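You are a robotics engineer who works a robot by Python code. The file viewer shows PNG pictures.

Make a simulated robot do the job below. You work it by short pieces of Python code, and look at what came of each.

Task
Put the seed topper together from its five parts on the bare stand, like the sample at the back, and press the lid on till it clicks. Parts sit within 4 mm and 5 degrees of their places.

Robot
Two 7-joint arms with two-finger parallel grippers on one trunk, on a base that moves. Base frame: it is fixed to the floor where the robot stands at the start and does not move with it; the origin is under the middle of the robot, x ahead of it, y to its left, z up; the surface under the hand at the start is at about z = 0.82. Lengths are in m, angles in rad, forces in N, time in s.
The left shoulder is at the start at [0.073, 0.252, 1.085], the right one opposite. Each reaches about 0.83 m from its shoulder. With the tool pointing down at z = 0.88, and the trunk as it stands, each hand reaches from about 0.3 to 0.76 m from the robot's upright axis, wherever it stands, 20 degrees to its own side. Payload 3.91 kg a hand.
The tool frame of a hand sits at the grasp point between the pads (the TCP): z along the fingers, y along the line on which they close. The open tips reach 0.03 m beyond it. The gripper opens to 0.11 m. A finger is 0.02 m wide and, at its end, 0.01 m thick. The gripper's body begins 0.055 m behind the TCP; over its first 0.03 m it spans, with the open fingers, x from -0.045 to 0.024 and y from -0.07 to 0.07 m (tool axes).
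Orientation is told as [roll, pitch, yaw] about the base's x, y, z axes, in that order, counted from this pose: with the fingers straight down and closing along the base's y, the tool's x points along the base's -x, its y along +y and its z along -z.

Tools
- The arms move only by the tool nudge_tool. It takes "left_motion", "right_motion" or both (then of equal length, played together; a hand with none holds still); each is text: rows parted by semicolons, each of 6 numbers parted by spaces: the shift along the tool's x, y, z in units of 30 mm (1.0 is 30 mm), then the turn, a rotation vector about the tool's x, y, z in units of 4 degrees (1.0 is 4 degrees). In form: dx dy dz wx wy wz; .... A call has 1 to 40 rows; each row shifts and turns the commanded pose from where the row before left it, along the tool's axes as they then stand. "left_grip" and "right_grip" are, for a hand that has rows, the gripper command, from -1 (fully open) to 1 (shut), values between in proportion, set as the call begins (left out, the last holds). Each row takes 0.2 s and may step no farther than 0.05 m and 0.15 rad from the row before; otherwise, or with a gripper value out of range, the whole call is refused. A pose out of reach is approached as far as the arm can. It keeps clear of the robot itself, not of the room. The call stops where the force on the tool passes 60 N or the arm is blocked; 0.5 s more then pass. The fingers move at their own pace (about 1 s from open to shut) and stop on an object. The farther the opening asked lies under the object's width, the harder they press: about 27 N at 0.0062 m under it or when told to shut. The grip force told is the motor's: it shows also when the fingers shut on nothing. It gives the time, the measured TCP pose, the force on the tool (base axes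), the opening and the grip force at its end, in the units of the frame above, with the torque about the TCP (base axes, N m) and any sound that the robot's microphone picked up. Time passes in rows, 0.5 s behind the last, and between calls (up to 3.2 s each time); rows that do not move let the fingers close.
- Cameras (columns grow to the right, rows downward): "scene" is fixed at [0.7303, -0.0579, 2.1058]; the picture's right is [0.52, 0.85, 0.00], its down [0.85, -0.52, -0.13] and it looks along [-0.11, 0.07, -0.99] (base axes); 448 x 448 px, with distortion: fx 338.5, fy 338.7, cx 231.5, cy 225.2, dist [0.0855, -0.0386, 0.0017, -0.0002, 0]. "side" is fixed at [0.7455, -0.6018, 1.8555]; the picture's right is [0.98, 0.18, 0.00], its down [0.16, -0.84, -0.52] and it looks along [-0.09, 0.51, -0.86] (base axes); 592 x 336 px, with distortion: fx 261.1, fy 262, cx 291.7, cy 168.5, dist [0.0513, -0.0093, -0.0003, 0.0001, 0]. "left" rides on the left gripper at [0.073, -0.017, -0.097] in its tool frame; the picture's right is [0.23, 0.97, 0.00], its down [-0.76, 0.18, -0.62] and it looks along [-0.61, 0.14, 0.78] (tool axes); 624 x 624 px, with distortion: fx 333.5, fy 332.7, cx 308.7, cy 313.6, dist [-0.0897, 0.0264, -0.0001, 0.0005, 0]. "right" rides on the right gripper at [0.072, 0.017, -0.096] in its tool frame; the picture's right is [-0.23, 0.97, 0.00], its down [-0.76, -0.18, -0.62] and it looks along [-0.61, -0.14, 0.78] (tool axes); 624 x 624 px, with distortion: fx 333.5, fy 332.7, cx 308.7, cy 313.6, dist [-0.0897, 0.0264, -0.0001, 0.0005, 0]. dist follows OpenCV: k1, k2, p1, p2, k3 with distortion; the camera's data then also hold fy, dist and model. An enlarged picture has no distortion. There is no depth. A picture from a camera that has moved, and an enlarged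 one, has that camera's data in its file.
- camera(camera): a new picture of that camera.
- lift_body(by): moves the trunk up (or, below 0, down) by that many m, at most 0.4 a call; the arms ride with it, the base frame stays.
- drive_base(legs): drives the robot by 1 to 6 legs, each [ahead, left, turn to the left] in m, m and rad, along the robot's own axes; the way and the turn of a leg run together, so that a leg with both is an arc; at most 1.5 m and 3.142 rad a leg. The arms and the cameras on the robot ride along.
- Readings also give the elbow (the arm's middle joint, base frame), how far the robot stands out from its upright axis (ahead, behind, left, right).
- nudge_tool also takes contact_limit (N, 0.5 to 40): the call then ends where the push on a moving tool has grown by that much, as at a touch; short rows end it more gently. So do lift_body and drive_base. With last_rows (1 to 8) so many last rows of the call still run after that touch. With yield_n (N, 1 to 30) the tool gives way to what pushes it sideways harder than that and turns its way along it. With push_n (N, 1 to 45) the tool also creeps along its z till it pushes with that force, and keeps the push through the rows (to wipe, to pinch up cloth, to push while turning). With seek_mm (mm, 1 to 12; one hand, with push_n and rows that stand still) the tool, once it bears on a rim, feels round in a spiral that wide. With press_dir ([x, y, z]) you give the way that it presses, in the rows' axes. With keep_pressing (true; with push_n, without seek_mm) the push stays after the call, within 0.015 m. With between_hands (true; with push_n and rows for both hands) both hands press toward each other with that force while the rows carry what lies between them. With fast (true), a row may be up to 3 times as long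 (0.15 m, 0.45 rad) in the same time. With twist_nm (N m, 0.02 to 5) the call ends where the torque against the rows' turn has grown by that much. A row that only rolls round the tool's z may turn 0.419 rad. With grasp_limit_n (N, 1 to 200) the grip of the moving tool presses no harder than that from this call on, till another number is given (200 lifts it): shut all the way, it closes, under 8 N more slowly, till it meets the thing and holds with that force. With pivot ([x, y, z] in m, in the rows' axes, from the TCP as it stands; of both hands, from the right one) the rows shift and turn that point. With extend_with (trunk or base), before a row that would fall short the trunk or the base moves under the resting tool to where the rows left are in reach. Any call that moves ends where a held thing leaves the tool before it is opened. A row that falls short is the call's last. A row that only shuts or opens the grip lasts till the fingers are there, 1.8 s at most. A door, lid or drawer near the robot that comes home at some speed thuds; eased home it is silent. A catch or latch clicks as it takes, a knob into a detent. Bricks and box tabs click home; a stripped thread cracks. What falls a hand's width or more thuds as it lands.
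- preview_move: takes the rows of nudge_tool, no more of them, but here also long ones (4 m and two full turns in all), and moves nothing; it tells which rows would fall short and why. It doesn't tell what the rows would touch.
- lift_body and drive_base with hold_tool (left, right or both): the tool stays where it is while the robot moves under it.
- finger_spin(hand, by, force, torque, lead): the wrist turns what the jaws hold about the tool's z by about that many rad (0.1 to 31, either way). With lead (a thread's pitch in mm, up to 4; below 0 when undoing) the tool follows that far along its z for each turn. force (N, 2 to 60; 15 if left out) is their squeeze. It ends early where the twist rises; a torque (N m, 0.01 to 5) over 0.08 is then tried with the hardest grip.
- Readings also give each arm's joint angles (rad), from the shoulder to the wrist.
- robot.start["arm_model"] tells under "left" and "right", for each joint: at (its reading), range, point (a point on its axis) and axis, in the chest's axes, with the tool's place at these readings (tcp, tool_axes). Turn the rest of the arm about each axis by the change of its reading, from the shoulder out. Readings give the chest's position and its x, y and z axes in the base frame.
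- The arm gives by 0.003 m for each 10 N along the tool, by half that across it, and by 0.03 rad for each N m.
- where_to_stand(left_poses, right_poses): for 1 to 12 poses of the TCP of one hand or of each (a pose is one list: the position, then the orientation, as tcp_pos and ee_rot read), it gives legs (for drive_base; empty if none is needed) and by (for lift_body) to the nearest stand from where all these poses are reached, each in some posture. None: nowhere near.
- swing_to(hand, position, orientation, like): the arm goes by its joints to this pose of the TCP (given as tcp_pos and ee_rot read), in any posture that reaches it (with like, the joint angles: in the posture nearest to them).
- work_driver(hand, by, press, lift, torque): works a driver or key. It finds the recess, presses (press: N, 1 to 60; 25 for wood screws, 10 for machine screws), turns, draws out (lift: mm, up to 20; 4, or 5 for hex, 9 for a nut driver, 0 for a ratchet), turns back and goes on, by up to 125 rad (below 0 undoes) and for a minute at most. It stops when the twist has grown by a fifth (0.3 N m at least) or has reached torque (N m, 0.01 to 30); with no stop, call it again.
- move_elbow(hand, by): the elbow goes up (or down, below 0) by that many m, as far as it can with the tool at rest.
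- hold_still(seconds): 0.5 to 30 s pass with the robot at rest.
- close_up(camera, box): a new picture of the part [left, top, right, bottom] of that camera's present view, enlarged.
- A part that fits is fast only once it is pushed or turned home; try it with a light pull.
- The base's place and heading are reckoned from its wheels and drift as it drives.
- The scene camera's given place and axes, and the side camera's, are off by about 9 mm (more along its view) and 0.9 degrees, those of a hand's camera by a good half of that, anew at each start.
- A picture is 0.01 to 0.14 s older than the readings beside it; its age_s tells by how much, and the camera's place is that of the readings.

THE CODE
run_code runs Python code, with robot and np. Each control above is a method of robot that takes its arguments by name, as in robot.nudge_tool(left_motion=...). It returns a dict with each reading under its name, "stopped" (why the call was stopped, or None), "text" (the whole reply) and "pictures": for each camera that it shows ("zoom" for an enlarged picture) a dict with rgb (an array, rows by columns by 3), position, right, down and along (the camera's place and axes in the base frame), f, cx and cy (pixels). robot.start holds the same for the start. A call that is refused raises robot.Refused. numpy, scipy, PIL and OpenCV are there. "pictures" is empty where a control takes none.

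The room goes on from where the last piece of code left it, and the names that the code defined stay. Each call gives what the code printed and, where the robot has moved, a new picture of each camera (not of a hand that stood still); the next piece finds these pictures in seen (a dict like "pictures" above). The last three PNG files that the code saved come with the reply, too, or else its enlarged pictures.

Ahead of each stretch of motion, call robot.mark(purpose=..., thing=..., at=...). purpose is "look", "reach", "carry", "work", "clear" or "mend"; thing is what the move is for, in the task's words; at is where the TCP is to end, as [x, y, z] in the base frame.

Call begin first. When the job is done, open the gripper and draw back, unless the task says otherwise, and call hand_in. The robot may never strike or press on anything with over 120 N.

Request:
begin()

```text
The code runs in /workdir/runs/start0.
clock: 0.0
left_tcp_pos: [0.3452, 0.1201, 1.1436]
left_ee_rot: [-0.001, -0.001, -0.001]
left_wrist_force: [-0.2, -0.1, 0.7]
left_moment: [0.0, -0.01, -0.03]
left_width: 0.1101
left_gripper_force: 0.0
left_joint angles: [2.471, 0.538, -1.133, 2.019, 2.164, -1.953, 1.672]
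left_elbow: [0.3484, 0.4005, 1.2078]
right_tcp_pos: [0.4028, -0.1542, 1.1386]
right_ee_rot: [0.0, 0.0, 0.0]
right_wrist_force: [-0.2, -0.8, -0.7]
right_moment: [-0.03, -0.02, -0.02]
right_width: 0.11
right_gripper_force: 0.1
right_joint angles: [2.421, 0.614, -1.169, 1.901, -1.098, 2.011, -1.695]
right_elbow: [0.3422, -0.4203, 1.1845]
trunk travel left (down, up): [-0.349, 0.165]
robot x, y, heading: [-0.0004, -0.0009, -0.002]
stands out: [0.452, 0.306, 0.471, 0.494]
chest position: [0.0564, -0.0002, 1.0954]
chest axes: [[0.8591, 0.0, -0.5118], [0.0, 1.0, 0.0], [0.5118, 0.0, 0.8591]]
at 0 s; pictures: scene, right, left, side
```

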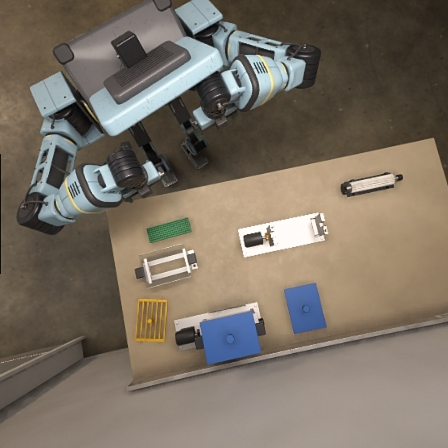

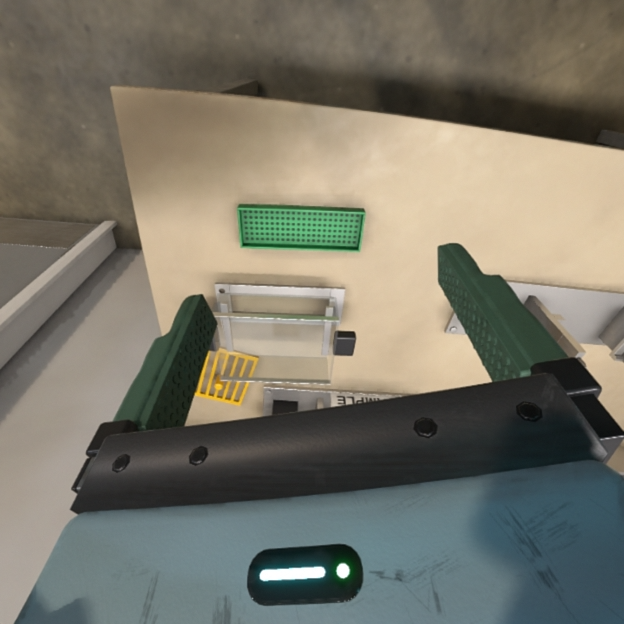

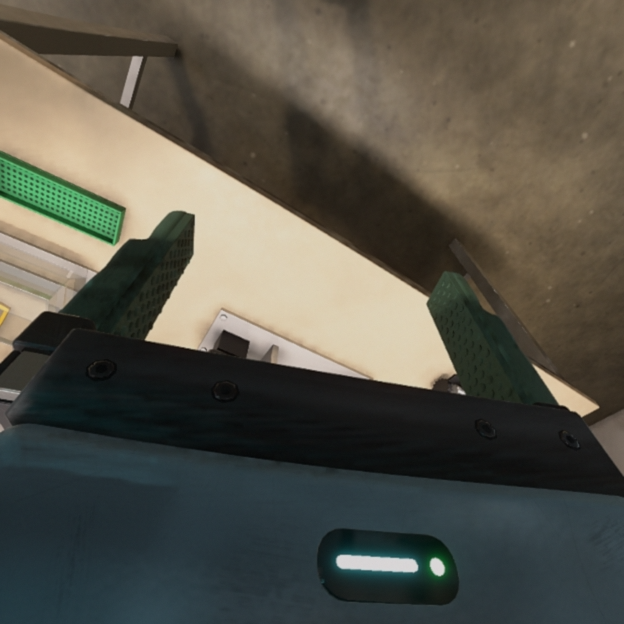

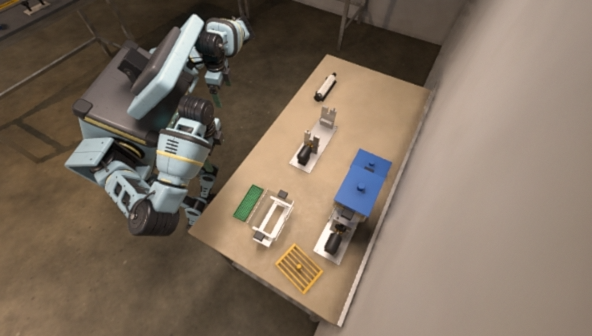

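```python
from PIL import Image
import cv2, json
def save(rgb,name): Image.fromarray(np.asarray(rgb).astype(np.uint8)).save(name)
def cu(cam,box,name=None):
    r=robot.close_up(camera=cam,box=box)
    p=r['pictures']['zoom']
    if name: save(p['rgb'],name)
    return p
print(robot.start.keys())
print(json.dumps(robot.start['arm_model'],default=lambda o:np.asarray(o).tolist()))
a=cu('scene',[225,190,345,280],'a.png')
print({k:(v if k!='rgb' else v.shape) for k,v in a.items()})
b=cu('scene',[165,280,285,380],'b.png')
c=cu('scene',[120,205,220,305],'c.png')
```

```text
dict_keys(['stopped', 'text', 'clock', 'left_tcp_pos', 'left_ee_rot', 'left_wrist_force', 'left_moment', 'left_width', 'left_gripper_force', 'left_joint angles', 'left_elbow', 'right_tcp_pos', 'right_ee_rot', 'right_wrist_force', 'right_moment', 'right_width', 'right_gripper_force', 'right_joint angles', 'right_elbow', 'trunk travel left (down, up)', 'robot x, y, heading', 'stands out', 'chest position', 'chest axes', 'pictures', 'arm_model'])
{"left": {"at": [2.47174, 0.53739, -1.13342, 2.019, 2.16403, -1.95337, 1.6715], "range": [[-1.15192, 2.96706], [-0.40143, 2.56563], [-2.56563, 2.56563], [0.03491, 2.51327], [-2.86234, 2.86234], [-2.00713, 2.00713], [-3.00197, 3.00197]], "point": [[0.02, 0.182, 0.0], [0.02, 0.252, 0.0], [0.0733, 0.3031, 0.0672], [0.1962, 0.399, 0.2429], [0.1834, 0.312, 0.2961], [0.1268, 0.1192, 0.3531], [0.155, 0.1192, 0.3058]], "axis": [[0.0, -1.0, 0.0], [-0.7839, 0.0, 0.6209], [-0.5333, -0.5119, -0.6734], [0.8448, -0.3638, -0.3925], [0.2708, 0.9232, -0.2728], [-0.8549, 0.1004, -0.509], [-0.5116, -0.0004, 0.8592]], "slides": [false, false, false, false, false, false, false], "tcp": [0.224, 0.1192, 0.1898], "tool_axes": [[-0.8592, -0.0002, -0.5116], [-0.0003, 1.0, 0.0003], [0.5116, 0.0004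, -0.8592]]}, "right": {"at": [2.42112, 0.6147, -1.16867, 1.90119, -1.09868, 2.00992, -1.69419], "range": [[-1.15192, 2.96706], [-0.40143, 2.56563], [-2.56563, 2.56563], [0.03491, 2.51327], [-2.86234, 2.86234], [-2.00713, 2.00713], [-3.00197, 3.00197]], "point": [[0.02, -0.182, 0.0], [0.02, -0.252, 0.0], [0.0738, -0.3096, 0.0613], [0.2011, -0.4214, 0.224], [0.2049, -0.3421, 0.2894], [0.1795, -0.1545, 0.3776], [0.2076, -0.1545, 0.3303]], "axis": [[0.0, -1.0, 0.0], [0.7515, 0.0, -0.6598], [0.539, -0.5767, 0.6139], [-0.8404, -0.3198, 0.4375], [-0.1219, 0.8982, 0.4224], [-0.8525, 0.1232, -0.508], [0.5119, 0.0, -0.8591]], "slides": [false, false, false, false, false, false, false], "tcp": [0.2767, -0.1545, 0.2144], "tool_axes": [[-0.8591, 0.0, -0.5119], [0.0, 1.0, 0.0], [0.5119, 0.0, -0.8591]]}}
{'position': array([ 0.7303, -0.0579,  2.1058]), 'right': array([0.521 , 0.8535, 0.    ]), 'down': array([ 0.8463, -0.5166, -0.13  ]), 'along': array([-0.111 ,  0.0677, -0.9915]), 'f': 1274.6, 'cx': 24.3, 'cy': 187.4, 'age_s': 0.099, 'rgb': (448, 448, 3)}
at 0 s; pictures: a.png, b.png, c.png
```

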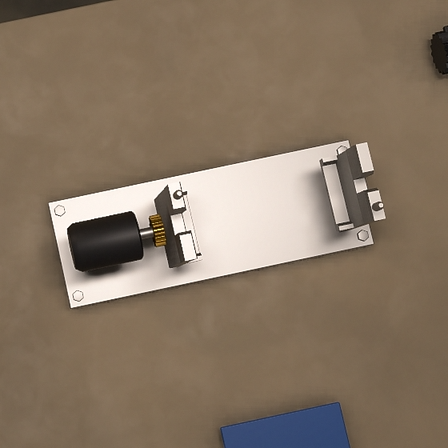

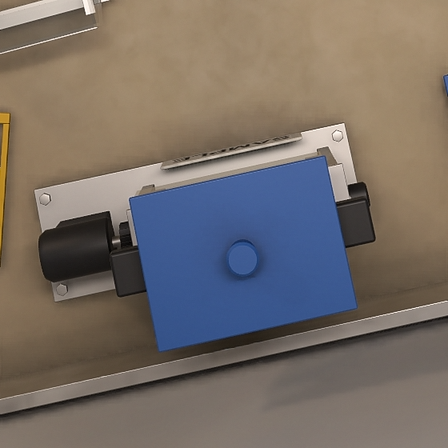

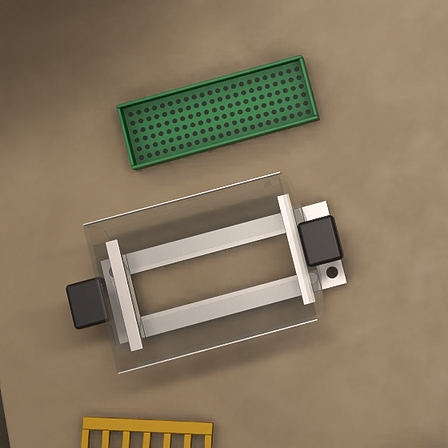

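```python
a=cu('side',[305,160,405,275],'a.png')
b=cu('side',[280,100,350,180],'b.png')
c=cu('side',[225,175,305,255],'c.png')
print(a['rgb'].shape)
```

```text
(335, 592, 3)
at 0 s; pictures: a.png, b.png, c.png
```

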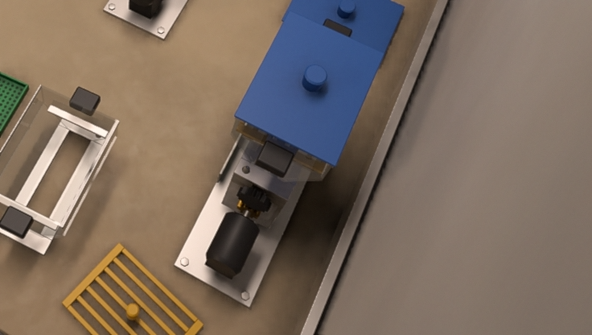

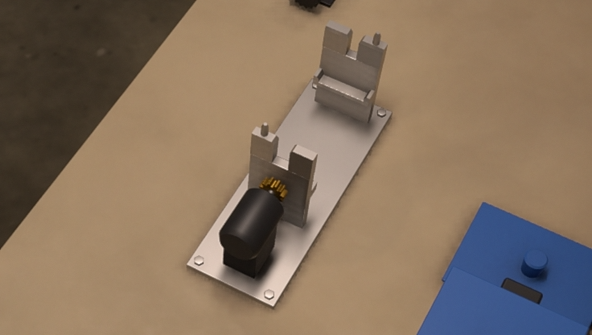

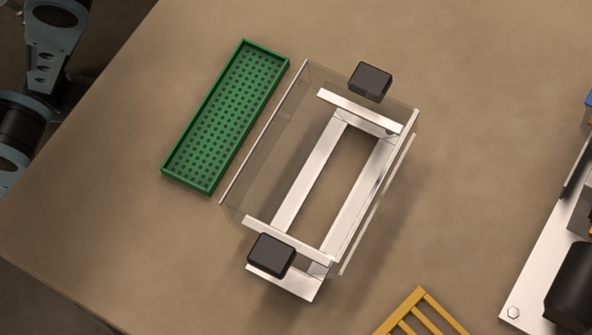

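```python
a=cu('scene',[335,148,410,223],'a.png')
b=cu('side',[298,58,354,114],'b.png')
c=cu('scene',[115,283,190,358],'c.png')
```

```text
at 0 s; pictures: a.png, b.png, c.png
```

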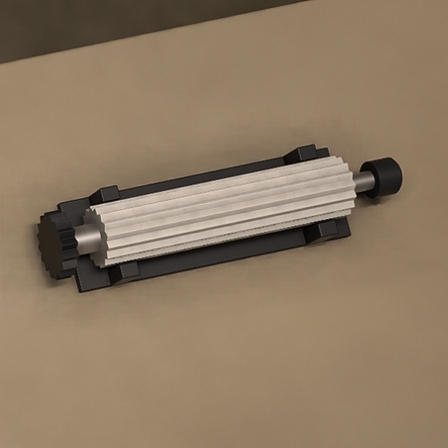

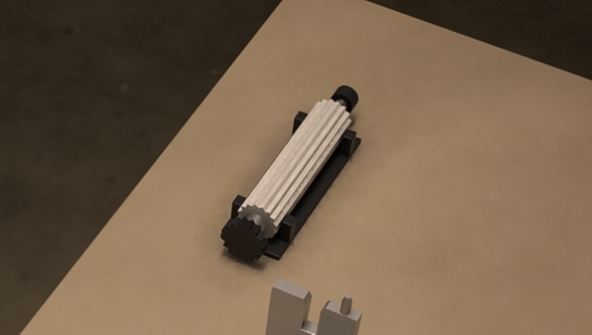

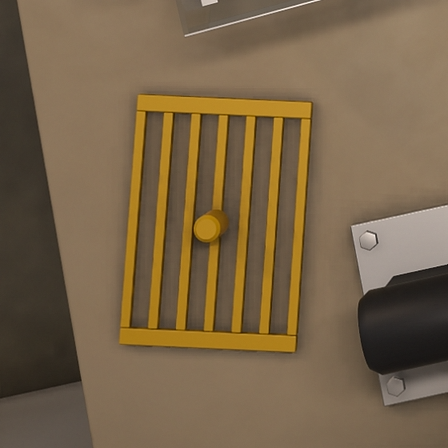

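```python
a=cu('right',[180,260,380,420],'a.png')
b=cu('side',[312,190,372,246],'b.png')
c=cu('right',[430,260,624,400],'c.png')
```

```text
at 0 s; pictures: a.png, b.png, c.png
```

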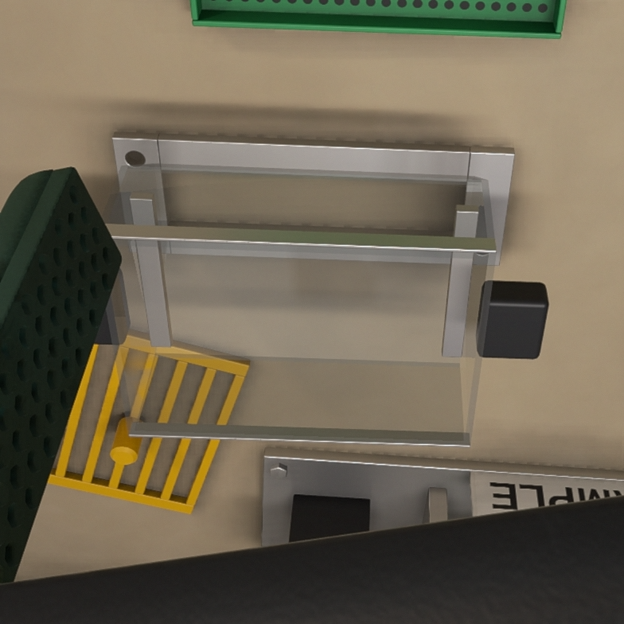

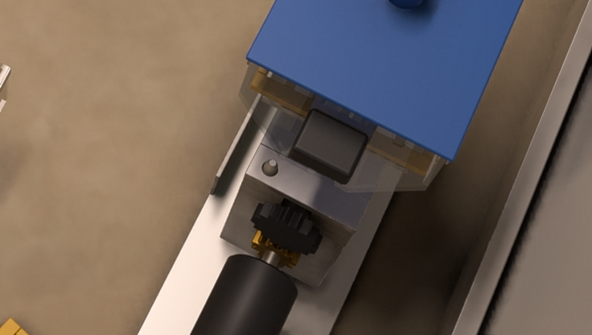

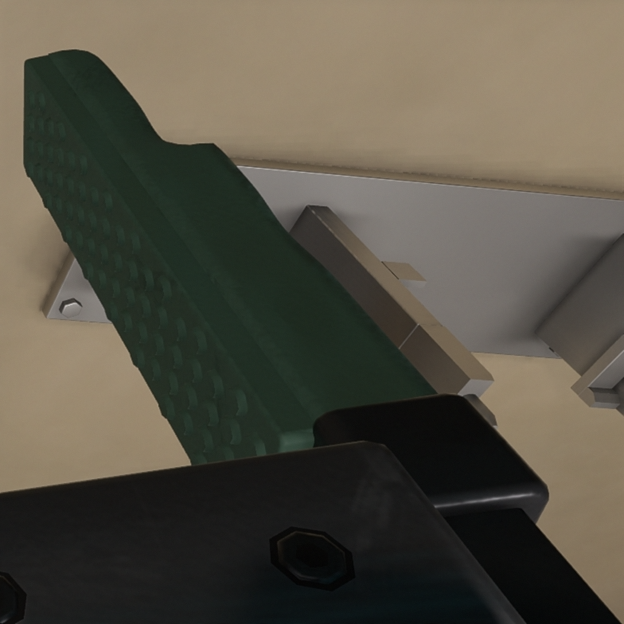

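```python
import pickle, os
from scipy.spatial.transform import Rotation as Rot
np.set_printoptions(precision=4,suppress=True)
for k,p in robot.start['pictures'].items():
    print(k,{kk:(v if kk!='rgb' else v.shape) for kk,v in p.items()})
print(robot.start['left_tcp_pos'],robot.start['left_ee_rot'])
def Rc(p): return np.array([p['right'],p['down'],p['along']]).T
def ray(p,u,v):
    d=Rc(p)@np.array([(u-p['cx'])/p['f'],(v-p['cy'])/p.get('fy',p['f']),1.0]); return np.array(p['position']),d/np.linalg.norm(d)
def proj(p,P):
    q=(np.asarray(P)-p['position'])@Rc(p)
    return np.stack([p['cx']+p['f']*q[...,0]/q[...,2],p['cy']+p.get('fy',p['f'])*q[...,1]/q[...,2]],-1)
def onz(p,u,v,z):
    o,d=ray(p,u,v); return o+d*(z-o[2])/d[2]
def tri(obs):
    A=np.zeros((3,3));b=np.zeros(3);rs=[]
    for p,u,v in obs:
        o,d=ray(p,u,v);M=np.eye(3)-np.outer(d,d);A+=M;b+=M@o;rs.append((o,M))
    X=np.linalg.solve(A,b); return X,[np.linalg.norm(M@(X-o)) for o,M in rs]
import time
t=time.time()
p=cu('scene',[100,100,175,175]);print({k:(v if k!='rgb' else v.shape) for k,v in p.items()})
p=cu('side',[100,100,199,156]);print({k:(v if k!='rgb' else v.shape) for k,v in p.items()})
p=cu('right',[100,100,204,204]);print({k:(v if k!='rgb' else v.shape) for k,v in p.items()})
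print(time.time()-t)
print(robot.camera(camera='right')['text'])
```

```text
scene {'position': array([ 0.7303, -0.0579,  2.1058]), 'right': array([0.521 , 0.8535, 0.    ]), 'down': array([ 0.8463, -0.5166, -0.13  ]), 'along': array([-0.111 ,  0.0677, -0.9915]), 'f': 338.5, 'cx': 231.5, 'cy': 225.2, 'fy': 338.7, 'dist': array([ 0.0855, -0.0386,  0.0017, -0.0002,  0.    ]), 'model': 'radial', 'age_s': 0.099, 'rgb': (448, 448, 3)}
right {'position': array([ 0.3313, -0.1367,  1.2337]), 'right': array([ 0.2282,  0.9736, -0.0004]), 'down': array([ 0.7611, -0.1781,  0.6236]), 'along': array([ 0.6071, -0.1427, -0.7818]), 'f': 333.5, 'cx': 308.7, 'cy': 313.6, 'fy': 332.7, 'dist': array([-0.0897,  0.0264, -0.0001,  0.0005,  0.    ]), 'model': 'radial', 'age_s': 0.049, 'rgb': (624, 624, 3)}
left {'position': array([0.2727, 0.1006, 1.2411]), 'right': array([-0.2266,  0.974 ,  0.0011]), 'down': array([0.7621, 0.1766, 0.6229]), 'along': array([ 0.6065,  0.142 , -0.7822]), 'f': 333.5, 'cx': 308.7, 'cy': 313.6, 'fy': 332.7, 'dist': array([-0.0897,  0.0264, -0.0001,  0.0005,  0.    ]), 'model': 'radial', 'age_s': 0.039, 'rgb': (624, 624, 3)}
side {'position': array([ 0.7455, -0.6018,  1.8555]), 'right': array([0.9833, 0.1819, 0.    ]), 'down': array([ 0.1558, -0.8424, -0.5158]), 'along': array([-0.0938,  0.5072, -0.8567]), 'f': 261.1, 'cx': 291.7, 'cy': 168.5, 'fy': 262.0, 'dist': array([ 0.0513, -0.0093, -0.0003,  0.0001,  0.    ]), 'model': 'radial', 'age_s': 0.06, 'rgb': (336, 592, 3)}
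[0.3452, 0.1201, 1.1436] [-0.001, -0.001, -0.001]
{'position': array([ 0.7303, -0.0579,  2.1058]), 'right': array([0.521 , 0.8535, 0.    ]), 'down': array([ 0.8463, -0.5166, -0.13  ]), 'along': array([-0.111 ,  0.0677, -0.9915]), 'f': 2044.0, 'cx': 784.4, 'cy': 747.3, 'age_s': 0.099, 'rgb': (448, 448, 3)}
{'position': array([ 0.7455, -0.6018,  1.8555]), 'right': array([0.9833, 0.1819, 0.    ]), 'down': array([ 0.1558, -0.8424, -0.5158]), 'along': array([-0.0938,  0.5072, -0.8567]), 'f': 1574.2, 'cx': 1137.0, 'cy': 407.6, 'age_s': 0.06, 'rgb': (335, 592, 3)}
{'position': array([ 0.3313, -0.1367,  1.2337]), 'right': array([ 0.2282,  0.9736, -0.0004]), 'down': array([ 0.7611, -0.1781,  0.6236]), 'along': array([ 0.6071, -0.1427, -0.7818]), 'f': 1794.7, 'cx': 1197.0, 'cy': 1225.9, 'age_s': 0.049, 'rgb': (624, 624, 3)}
1.9110703468322754
taken
at 0 s; pictures: 014_zoom.png, 015_zoom.png, 016_zoom.png
```

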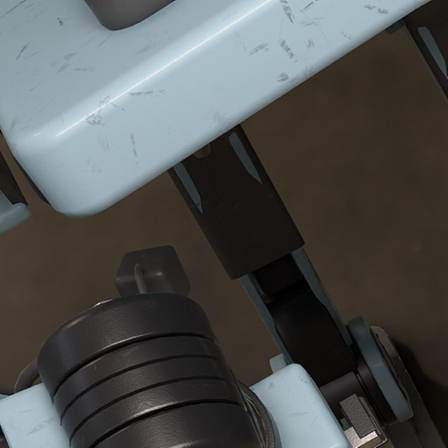

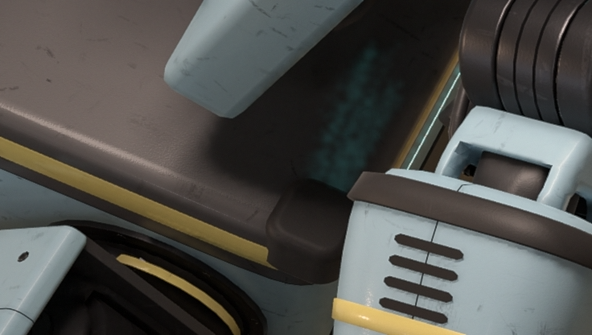

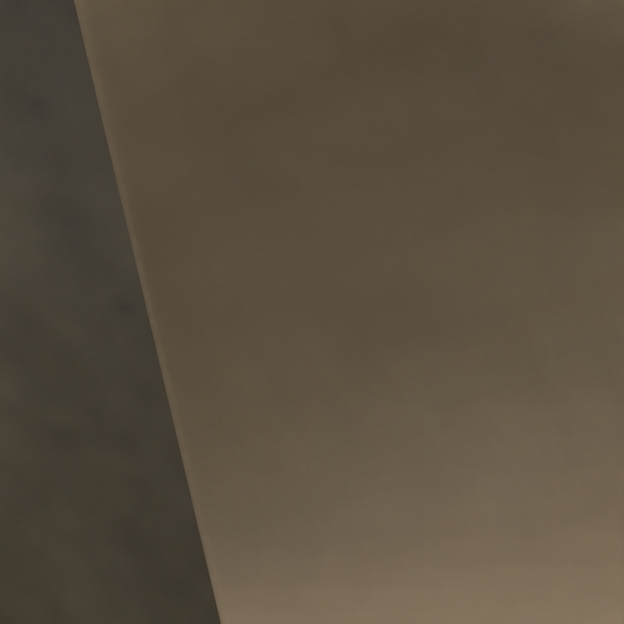

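```python
SZ={'scene':(448,448),'side':(592,336),'left':(624,624),'right':(624,624)}
FM={'scene':2040.,'side':1570.,'left':1950.,'right':1950.}
def mosaic(cam,box,zoom=6):
    W,H=SZ[cam]; tw,th=W/zoom,H/zoom
    nx=max(1,int(np.ceil((box[2]-box[0]-tw)/(tw*0.85)))+1); ny=max(1,int(np.ceil((box[3]-box[1]-th)/(th*0.85)))+1)
    xs=np.linspace(box[0],max(box[0],box[2]-tw),nx); ys=np.linspace(box[1],max(box[1],box[3]-th),ny)
    tiles=[cu(cam,[float(x),float(y),float(min(W,x+tw)),float(min(H,y+th))]) for y in ys for x in xs]
    F=FM[cam]*zoom/6
    ex=[]
    for p in tiles:
        h,w=p['rgb'].shape[:2]
        ex.append([(0-p['cx'])/p['f'],(0-p['cy'])/p['f'],(w-1-p['cx'])/p['f'],(h-1-p['cy'])/p['f']])
    ex=np.array(ex); cx=-np.floor(ex[:,0].min()*F); cy=-np.floor(ex[:,1].min()*F)
    MW=int(ex[:,2].max()*F+cx)+1; MH=int(ex[:,3].max()*F+cy)+1
    acc=np.zeros((MH,MW,3),np.float32); ws=np.zeros((MH,MW),np.float32)
    for p in tiles:
        h,w=p['rgb'].shape[:2]; s=F/p['f']
        A=np.array([[s,0,cx-s*p['cx']],[0,s,cy-s*p['cy']]])
        wx=np.minimum(np.arange(w),w-1-np.arange(w));wy=np.minimum(np.arange(h),h-1-np.arange(h))
        wt=(np.clip(np.minimum.outer(wy,wx)-1,0,40).astype(np.float32))**2
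        im=cv2.warpAffine(p['rgb'].astype(np.float32),A,(MW,MH),flags=cv2.INTER_CUBIC,borderMode=cv2.BORDER_REPLICATE); wv=cv2.warpAffine(wt,A,(MW,MH))
        acc+=im*wv[...,None]; ws+=wv
    rgb=np.clip(acc/np.maximum(ws,1e-6)[...,None],0,255).astype(np.uint8)
    p=tiles[0]
    return dict(rgb=rgb,f=F,cx=cx,cy=cy,position=np.array(p['position']),right=np.array(p['right']),down=np.array(p['down']),along=np.array(p['along']),cam=cam)
def view(m,box=None,name='a.png',size=1000,pts=None,lines=None,gamma=1.0,step=None):
    H,W=m['rgb'].shape[:2]
    if box is None: box=[0,0,W,H]
    x0,y0,x1,y1=box; s=size/max(x1-x0,y1-y0)
    A=np.array([[s,0,-s*x0],[0,s,-s*y0]],float)
    src=m['rgb']
    if s<0.8: src=cv2.GaussianBlur(src,(0,0),0.35/s)
    im=cv2.warpAffine(src,A,(int((x1-x0)*s),int((y1-y0)*s)),flags=cv2.INTER_CUBIC)
    if gamma!=1: im=(255*(im/255.)**gamma).astype(np.uint8)
    im=np.ascontiguousarray(im)
    if step is None: step=[t for t in (10,20,25,50,100,200,500) if t*s>=70][0]
    for x in range(int(np.ceil(x0/step)*step),int(x1),step):
        u=int(round((x-x0)*s)); cv2.line(im,(u,0),(u,8),(255,255,0),1); cv2.putText(im,str(x),(u+2,20),0,0.4,(255,255,0),1)
    for y in range(int(np.ceil(y0/step)*step),int(y1),step):
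        v=int(round((y-y0)*s)); cv2.line(im,(0,v),(8,v),(255,255,0),1); cv2.putText(im,str(y),(10,v+4),0,0.4,(255,255,0),1)
    T=lambda q:(int(round((q[0]-x0)*s*16)),int(round((q[1]-y0)*s*16)))
    if pts is not None:
        for q in pts: cv2.circle(im,T(q),40,(255,0,0),1,cv2.LINE_AA,4)
    if lines is not None:
        for l in lines: cv2.line(im,T(l[0]),T(l[1]),(255,0,255) if len(l)<3 else l[2],1,cv2.LINE_AA,4)
    save(im,name); return s
M={}
M['scene0']=mosaic('scene',[100,135,448,395])
M['side0']=mosaic('side',[180,50,440,330])
M['right0']=mosaic('right',[105,80,624,425])
M['left0']=mosaic('left',[0,130,480,410])
pickle.dump(M,open('M0.pkl','wb'))
for k in M: print(k,M[k]['rgb'].shape)
view(M['scene0'],name='a.png',size=1200);view(M['side0'],name='b.png',size=1200);view(M['right0'],name='c.png',size=1200)
```

```text
scene0 (1549, 2063, 3)
side0 (1658, 1552, 3)
right0 (2208, 3267, 3)
left0 (1805, 3001, 3)
at 0 s; pictures: a.png, b.png, c.png
```

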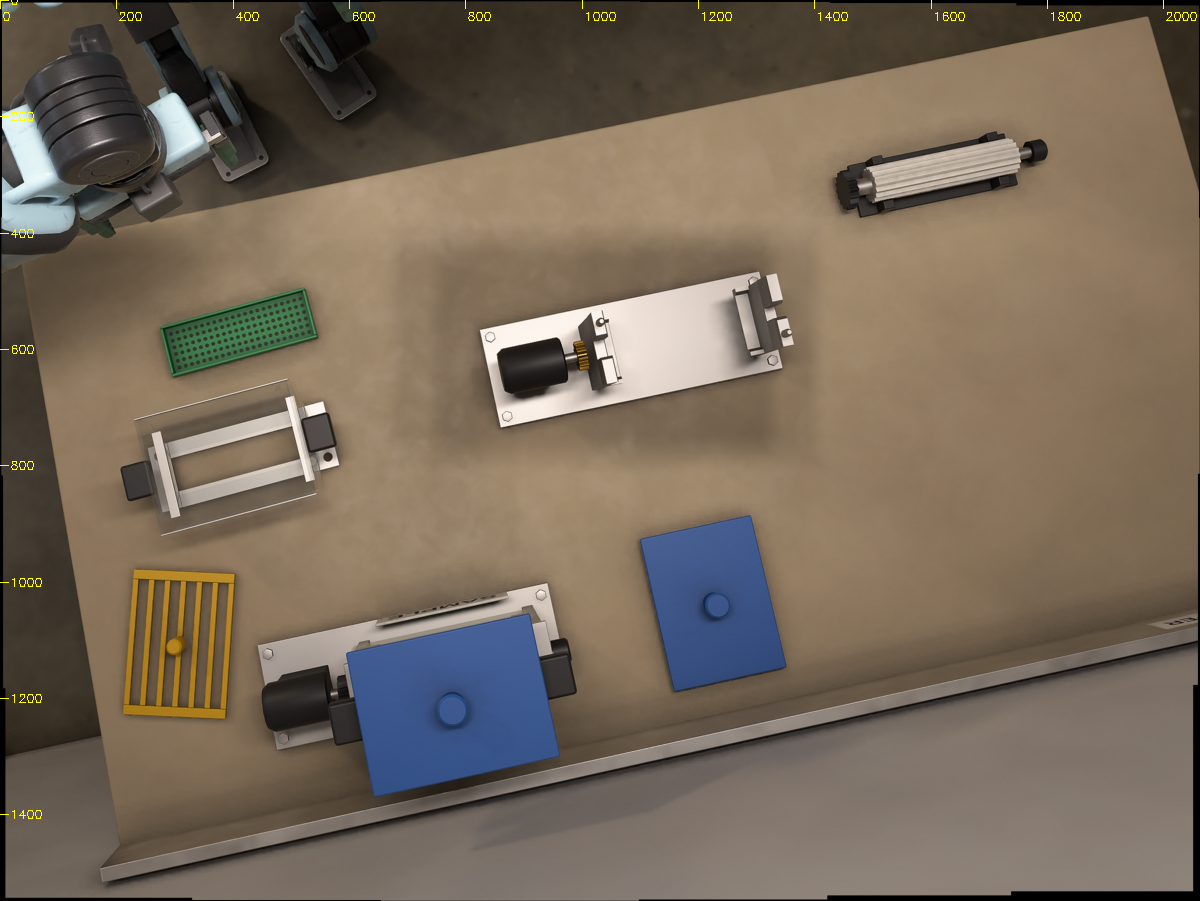

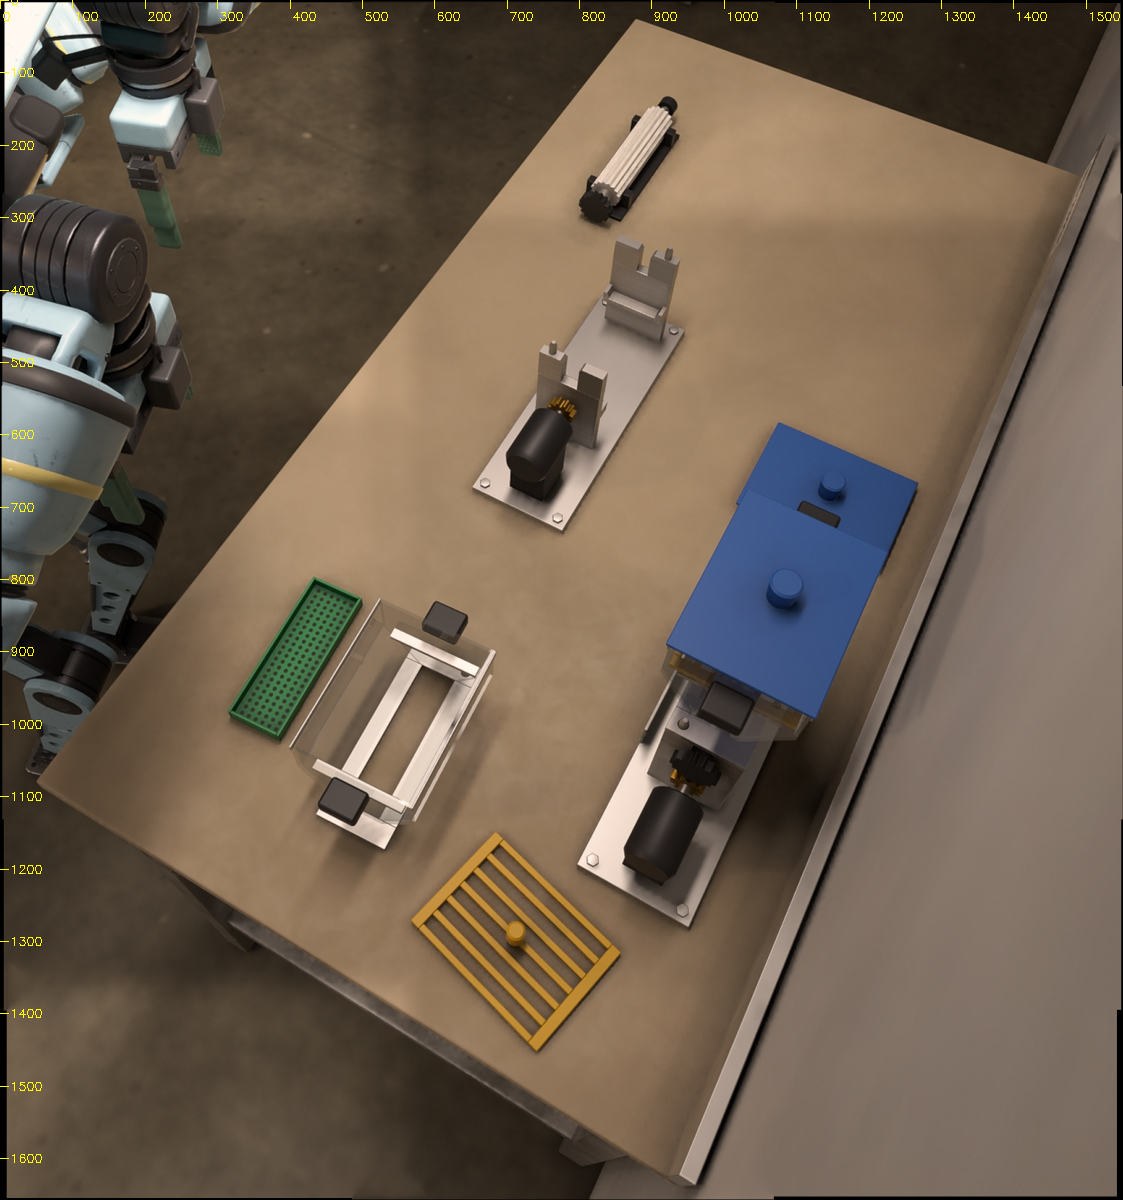

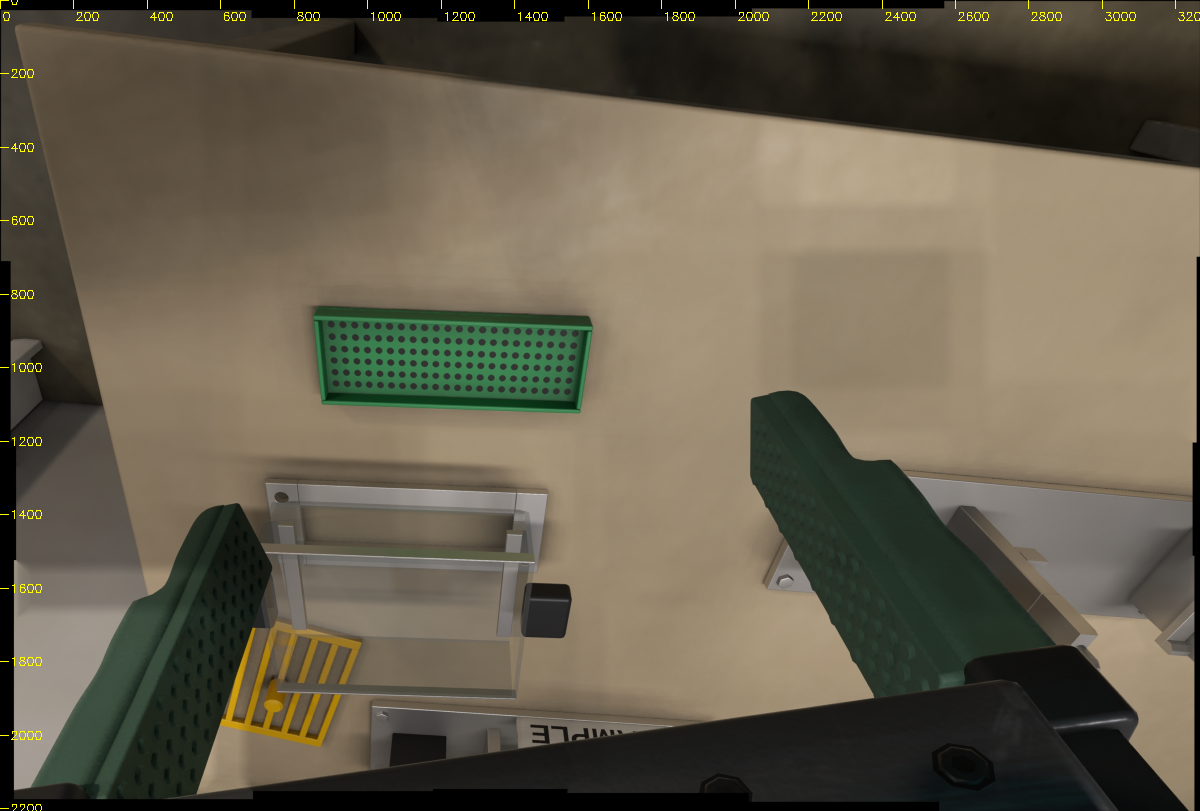

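```python
view(M['scene0'],[800,440,1400,760],'a.png',size=1500)
view(M['side0'],[620,300,1000,750],'b.png',size=1350)
view(M['left0'],None,'c.png',size=1200)
```

```text
at 0 s; pictures: a.png, b.png, c.png
```

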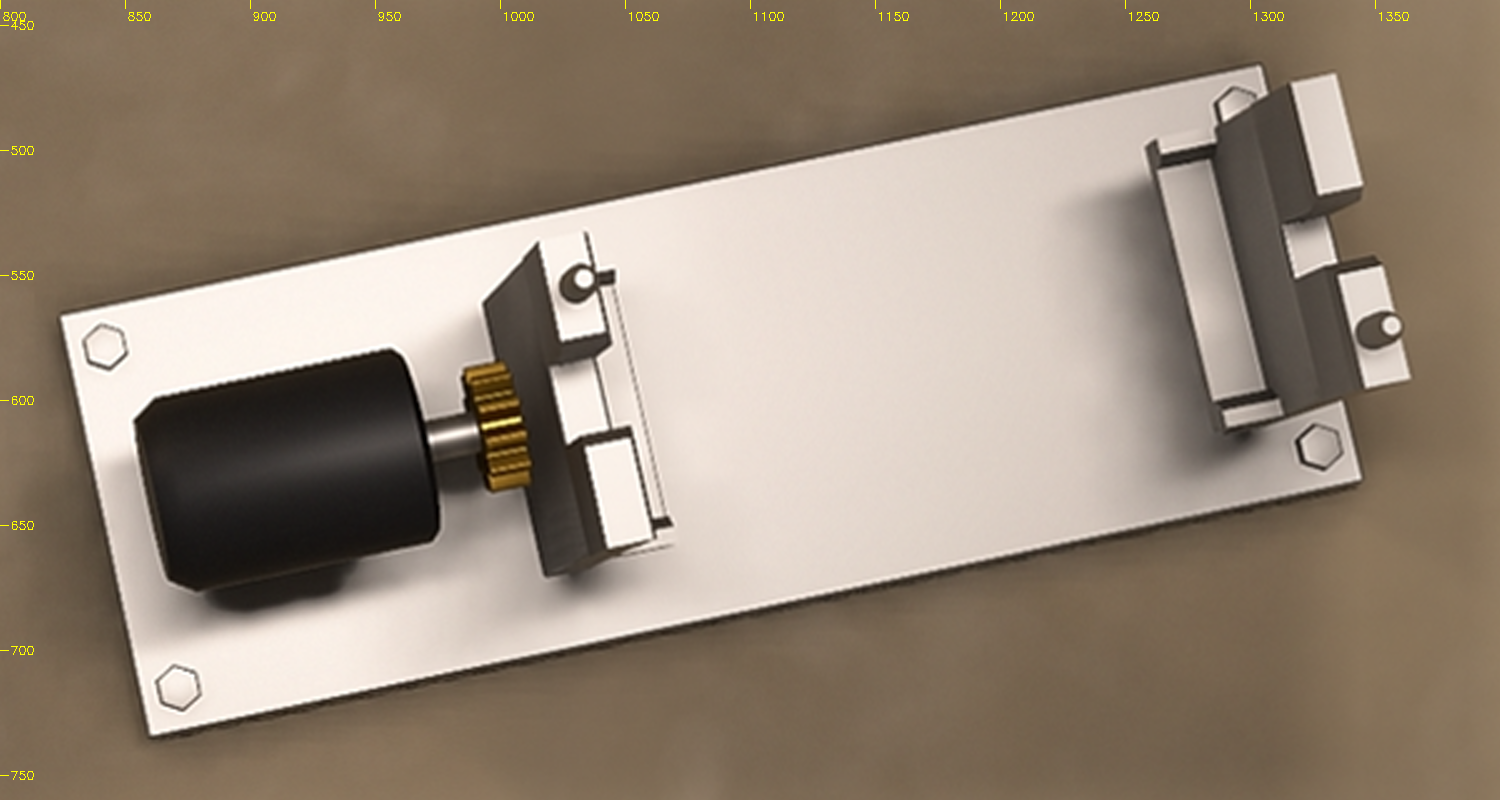

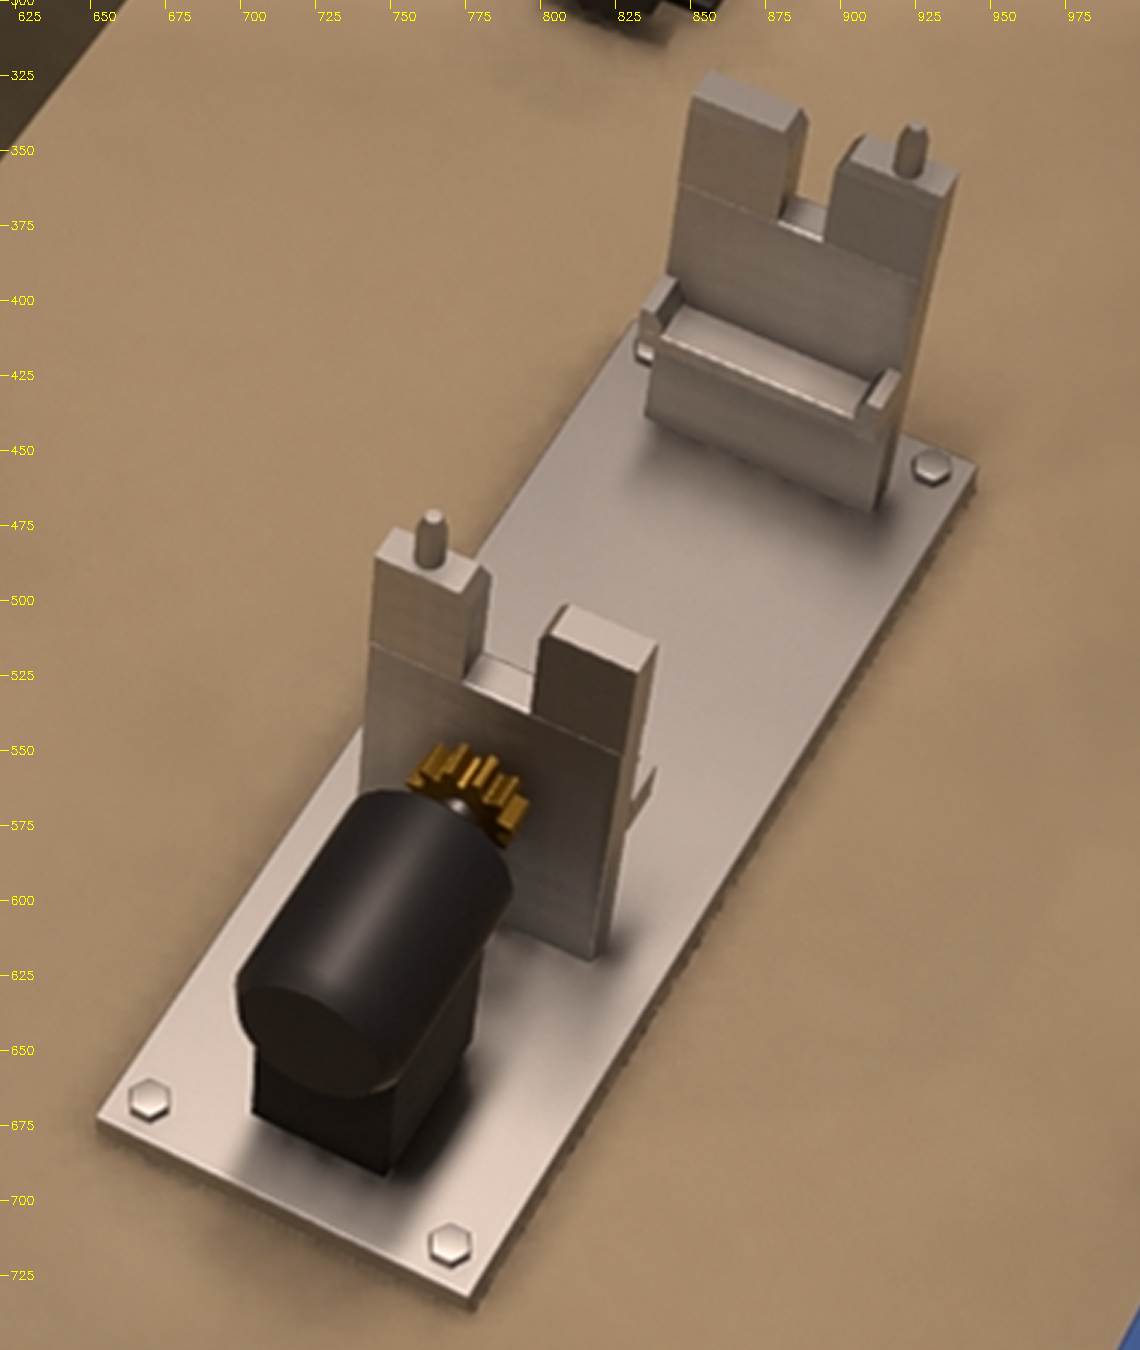

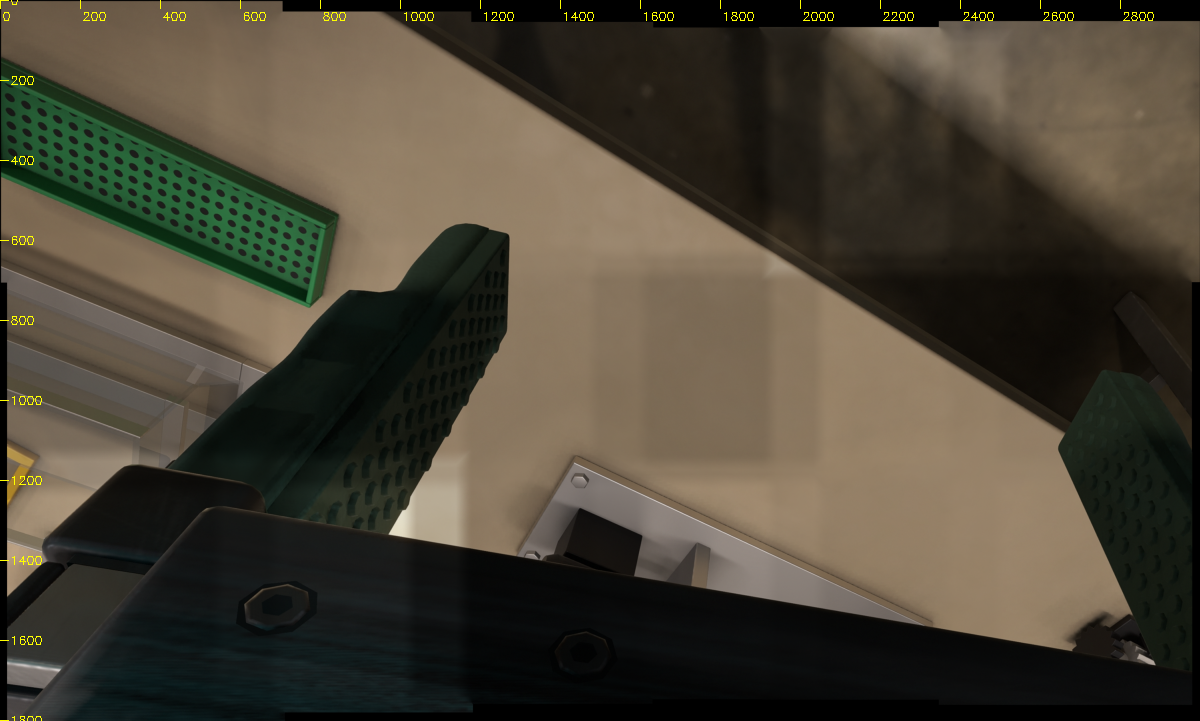

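```python
OBS={}
def add(key,x0,y0,s,**pts):
    for n,(u,v) in pts.items(): OBS.setdefault(n,{})[key]=(x0+u/s,y0+v/s)
# naming: M = motor end, E = other end; n = near robot, f = far
add('scene0',800,440,2.5,pl_Mn=(61,316),pl_Mf=(150,736),pl_Ef=(1361,480),pl_En=(1260,65),
    b_Mn=(106,346),b_Mf=(179,687),b_Ef=(1320,446),pinM=(584,278),pinE=(1391,326),
    uM_n_out=(538,240),uM_f_out=(607,549),uM_f_in=(653,539),uE_n_in=(1290,83),uE_n_out=(1335,73),uE_f_in=(1365,388),uE_f_out=(1410,378),
    sE_n_in=(1318,195),sE_f_in=(1337,274),sM_n_out=(561,342),sM_f_out=(584,446),uM_base_f=(545,576))
add('side0',620,300,3,pl_Mn=(97,1115),pl_Mf=(470,1297),pl_Ef=(976,466),
    b_Mn=(149,1097),b_Mf=(450,1242),b_Ef=(932,463),pinM=(434,516),pinE=(918,127),
    uM_n_out=(375,553),uM_f_out=(638,671),uM_f_in=(657,643),uE_n_in=(692,95),uE_n_out=(710,72),uE_f_in=(942,198),uE_f_out=(958,173),
    sE_n_in=(785,132),sE_f_in=(847,159),sM_n_out=(461,592),sM_f_out=(550,632),uM_base_f=(594,962))
view(M['scene0'],[190,470,610,940],'a.png',size=1410)
view(M['side0'],[300,780,720,1190],'b.png',size=1260)
view(M['right0'],[580,800,1680,2050],'c.png',size=1500)
```

```text
at 0 s; pictures: a.png, b.png, c.png
```

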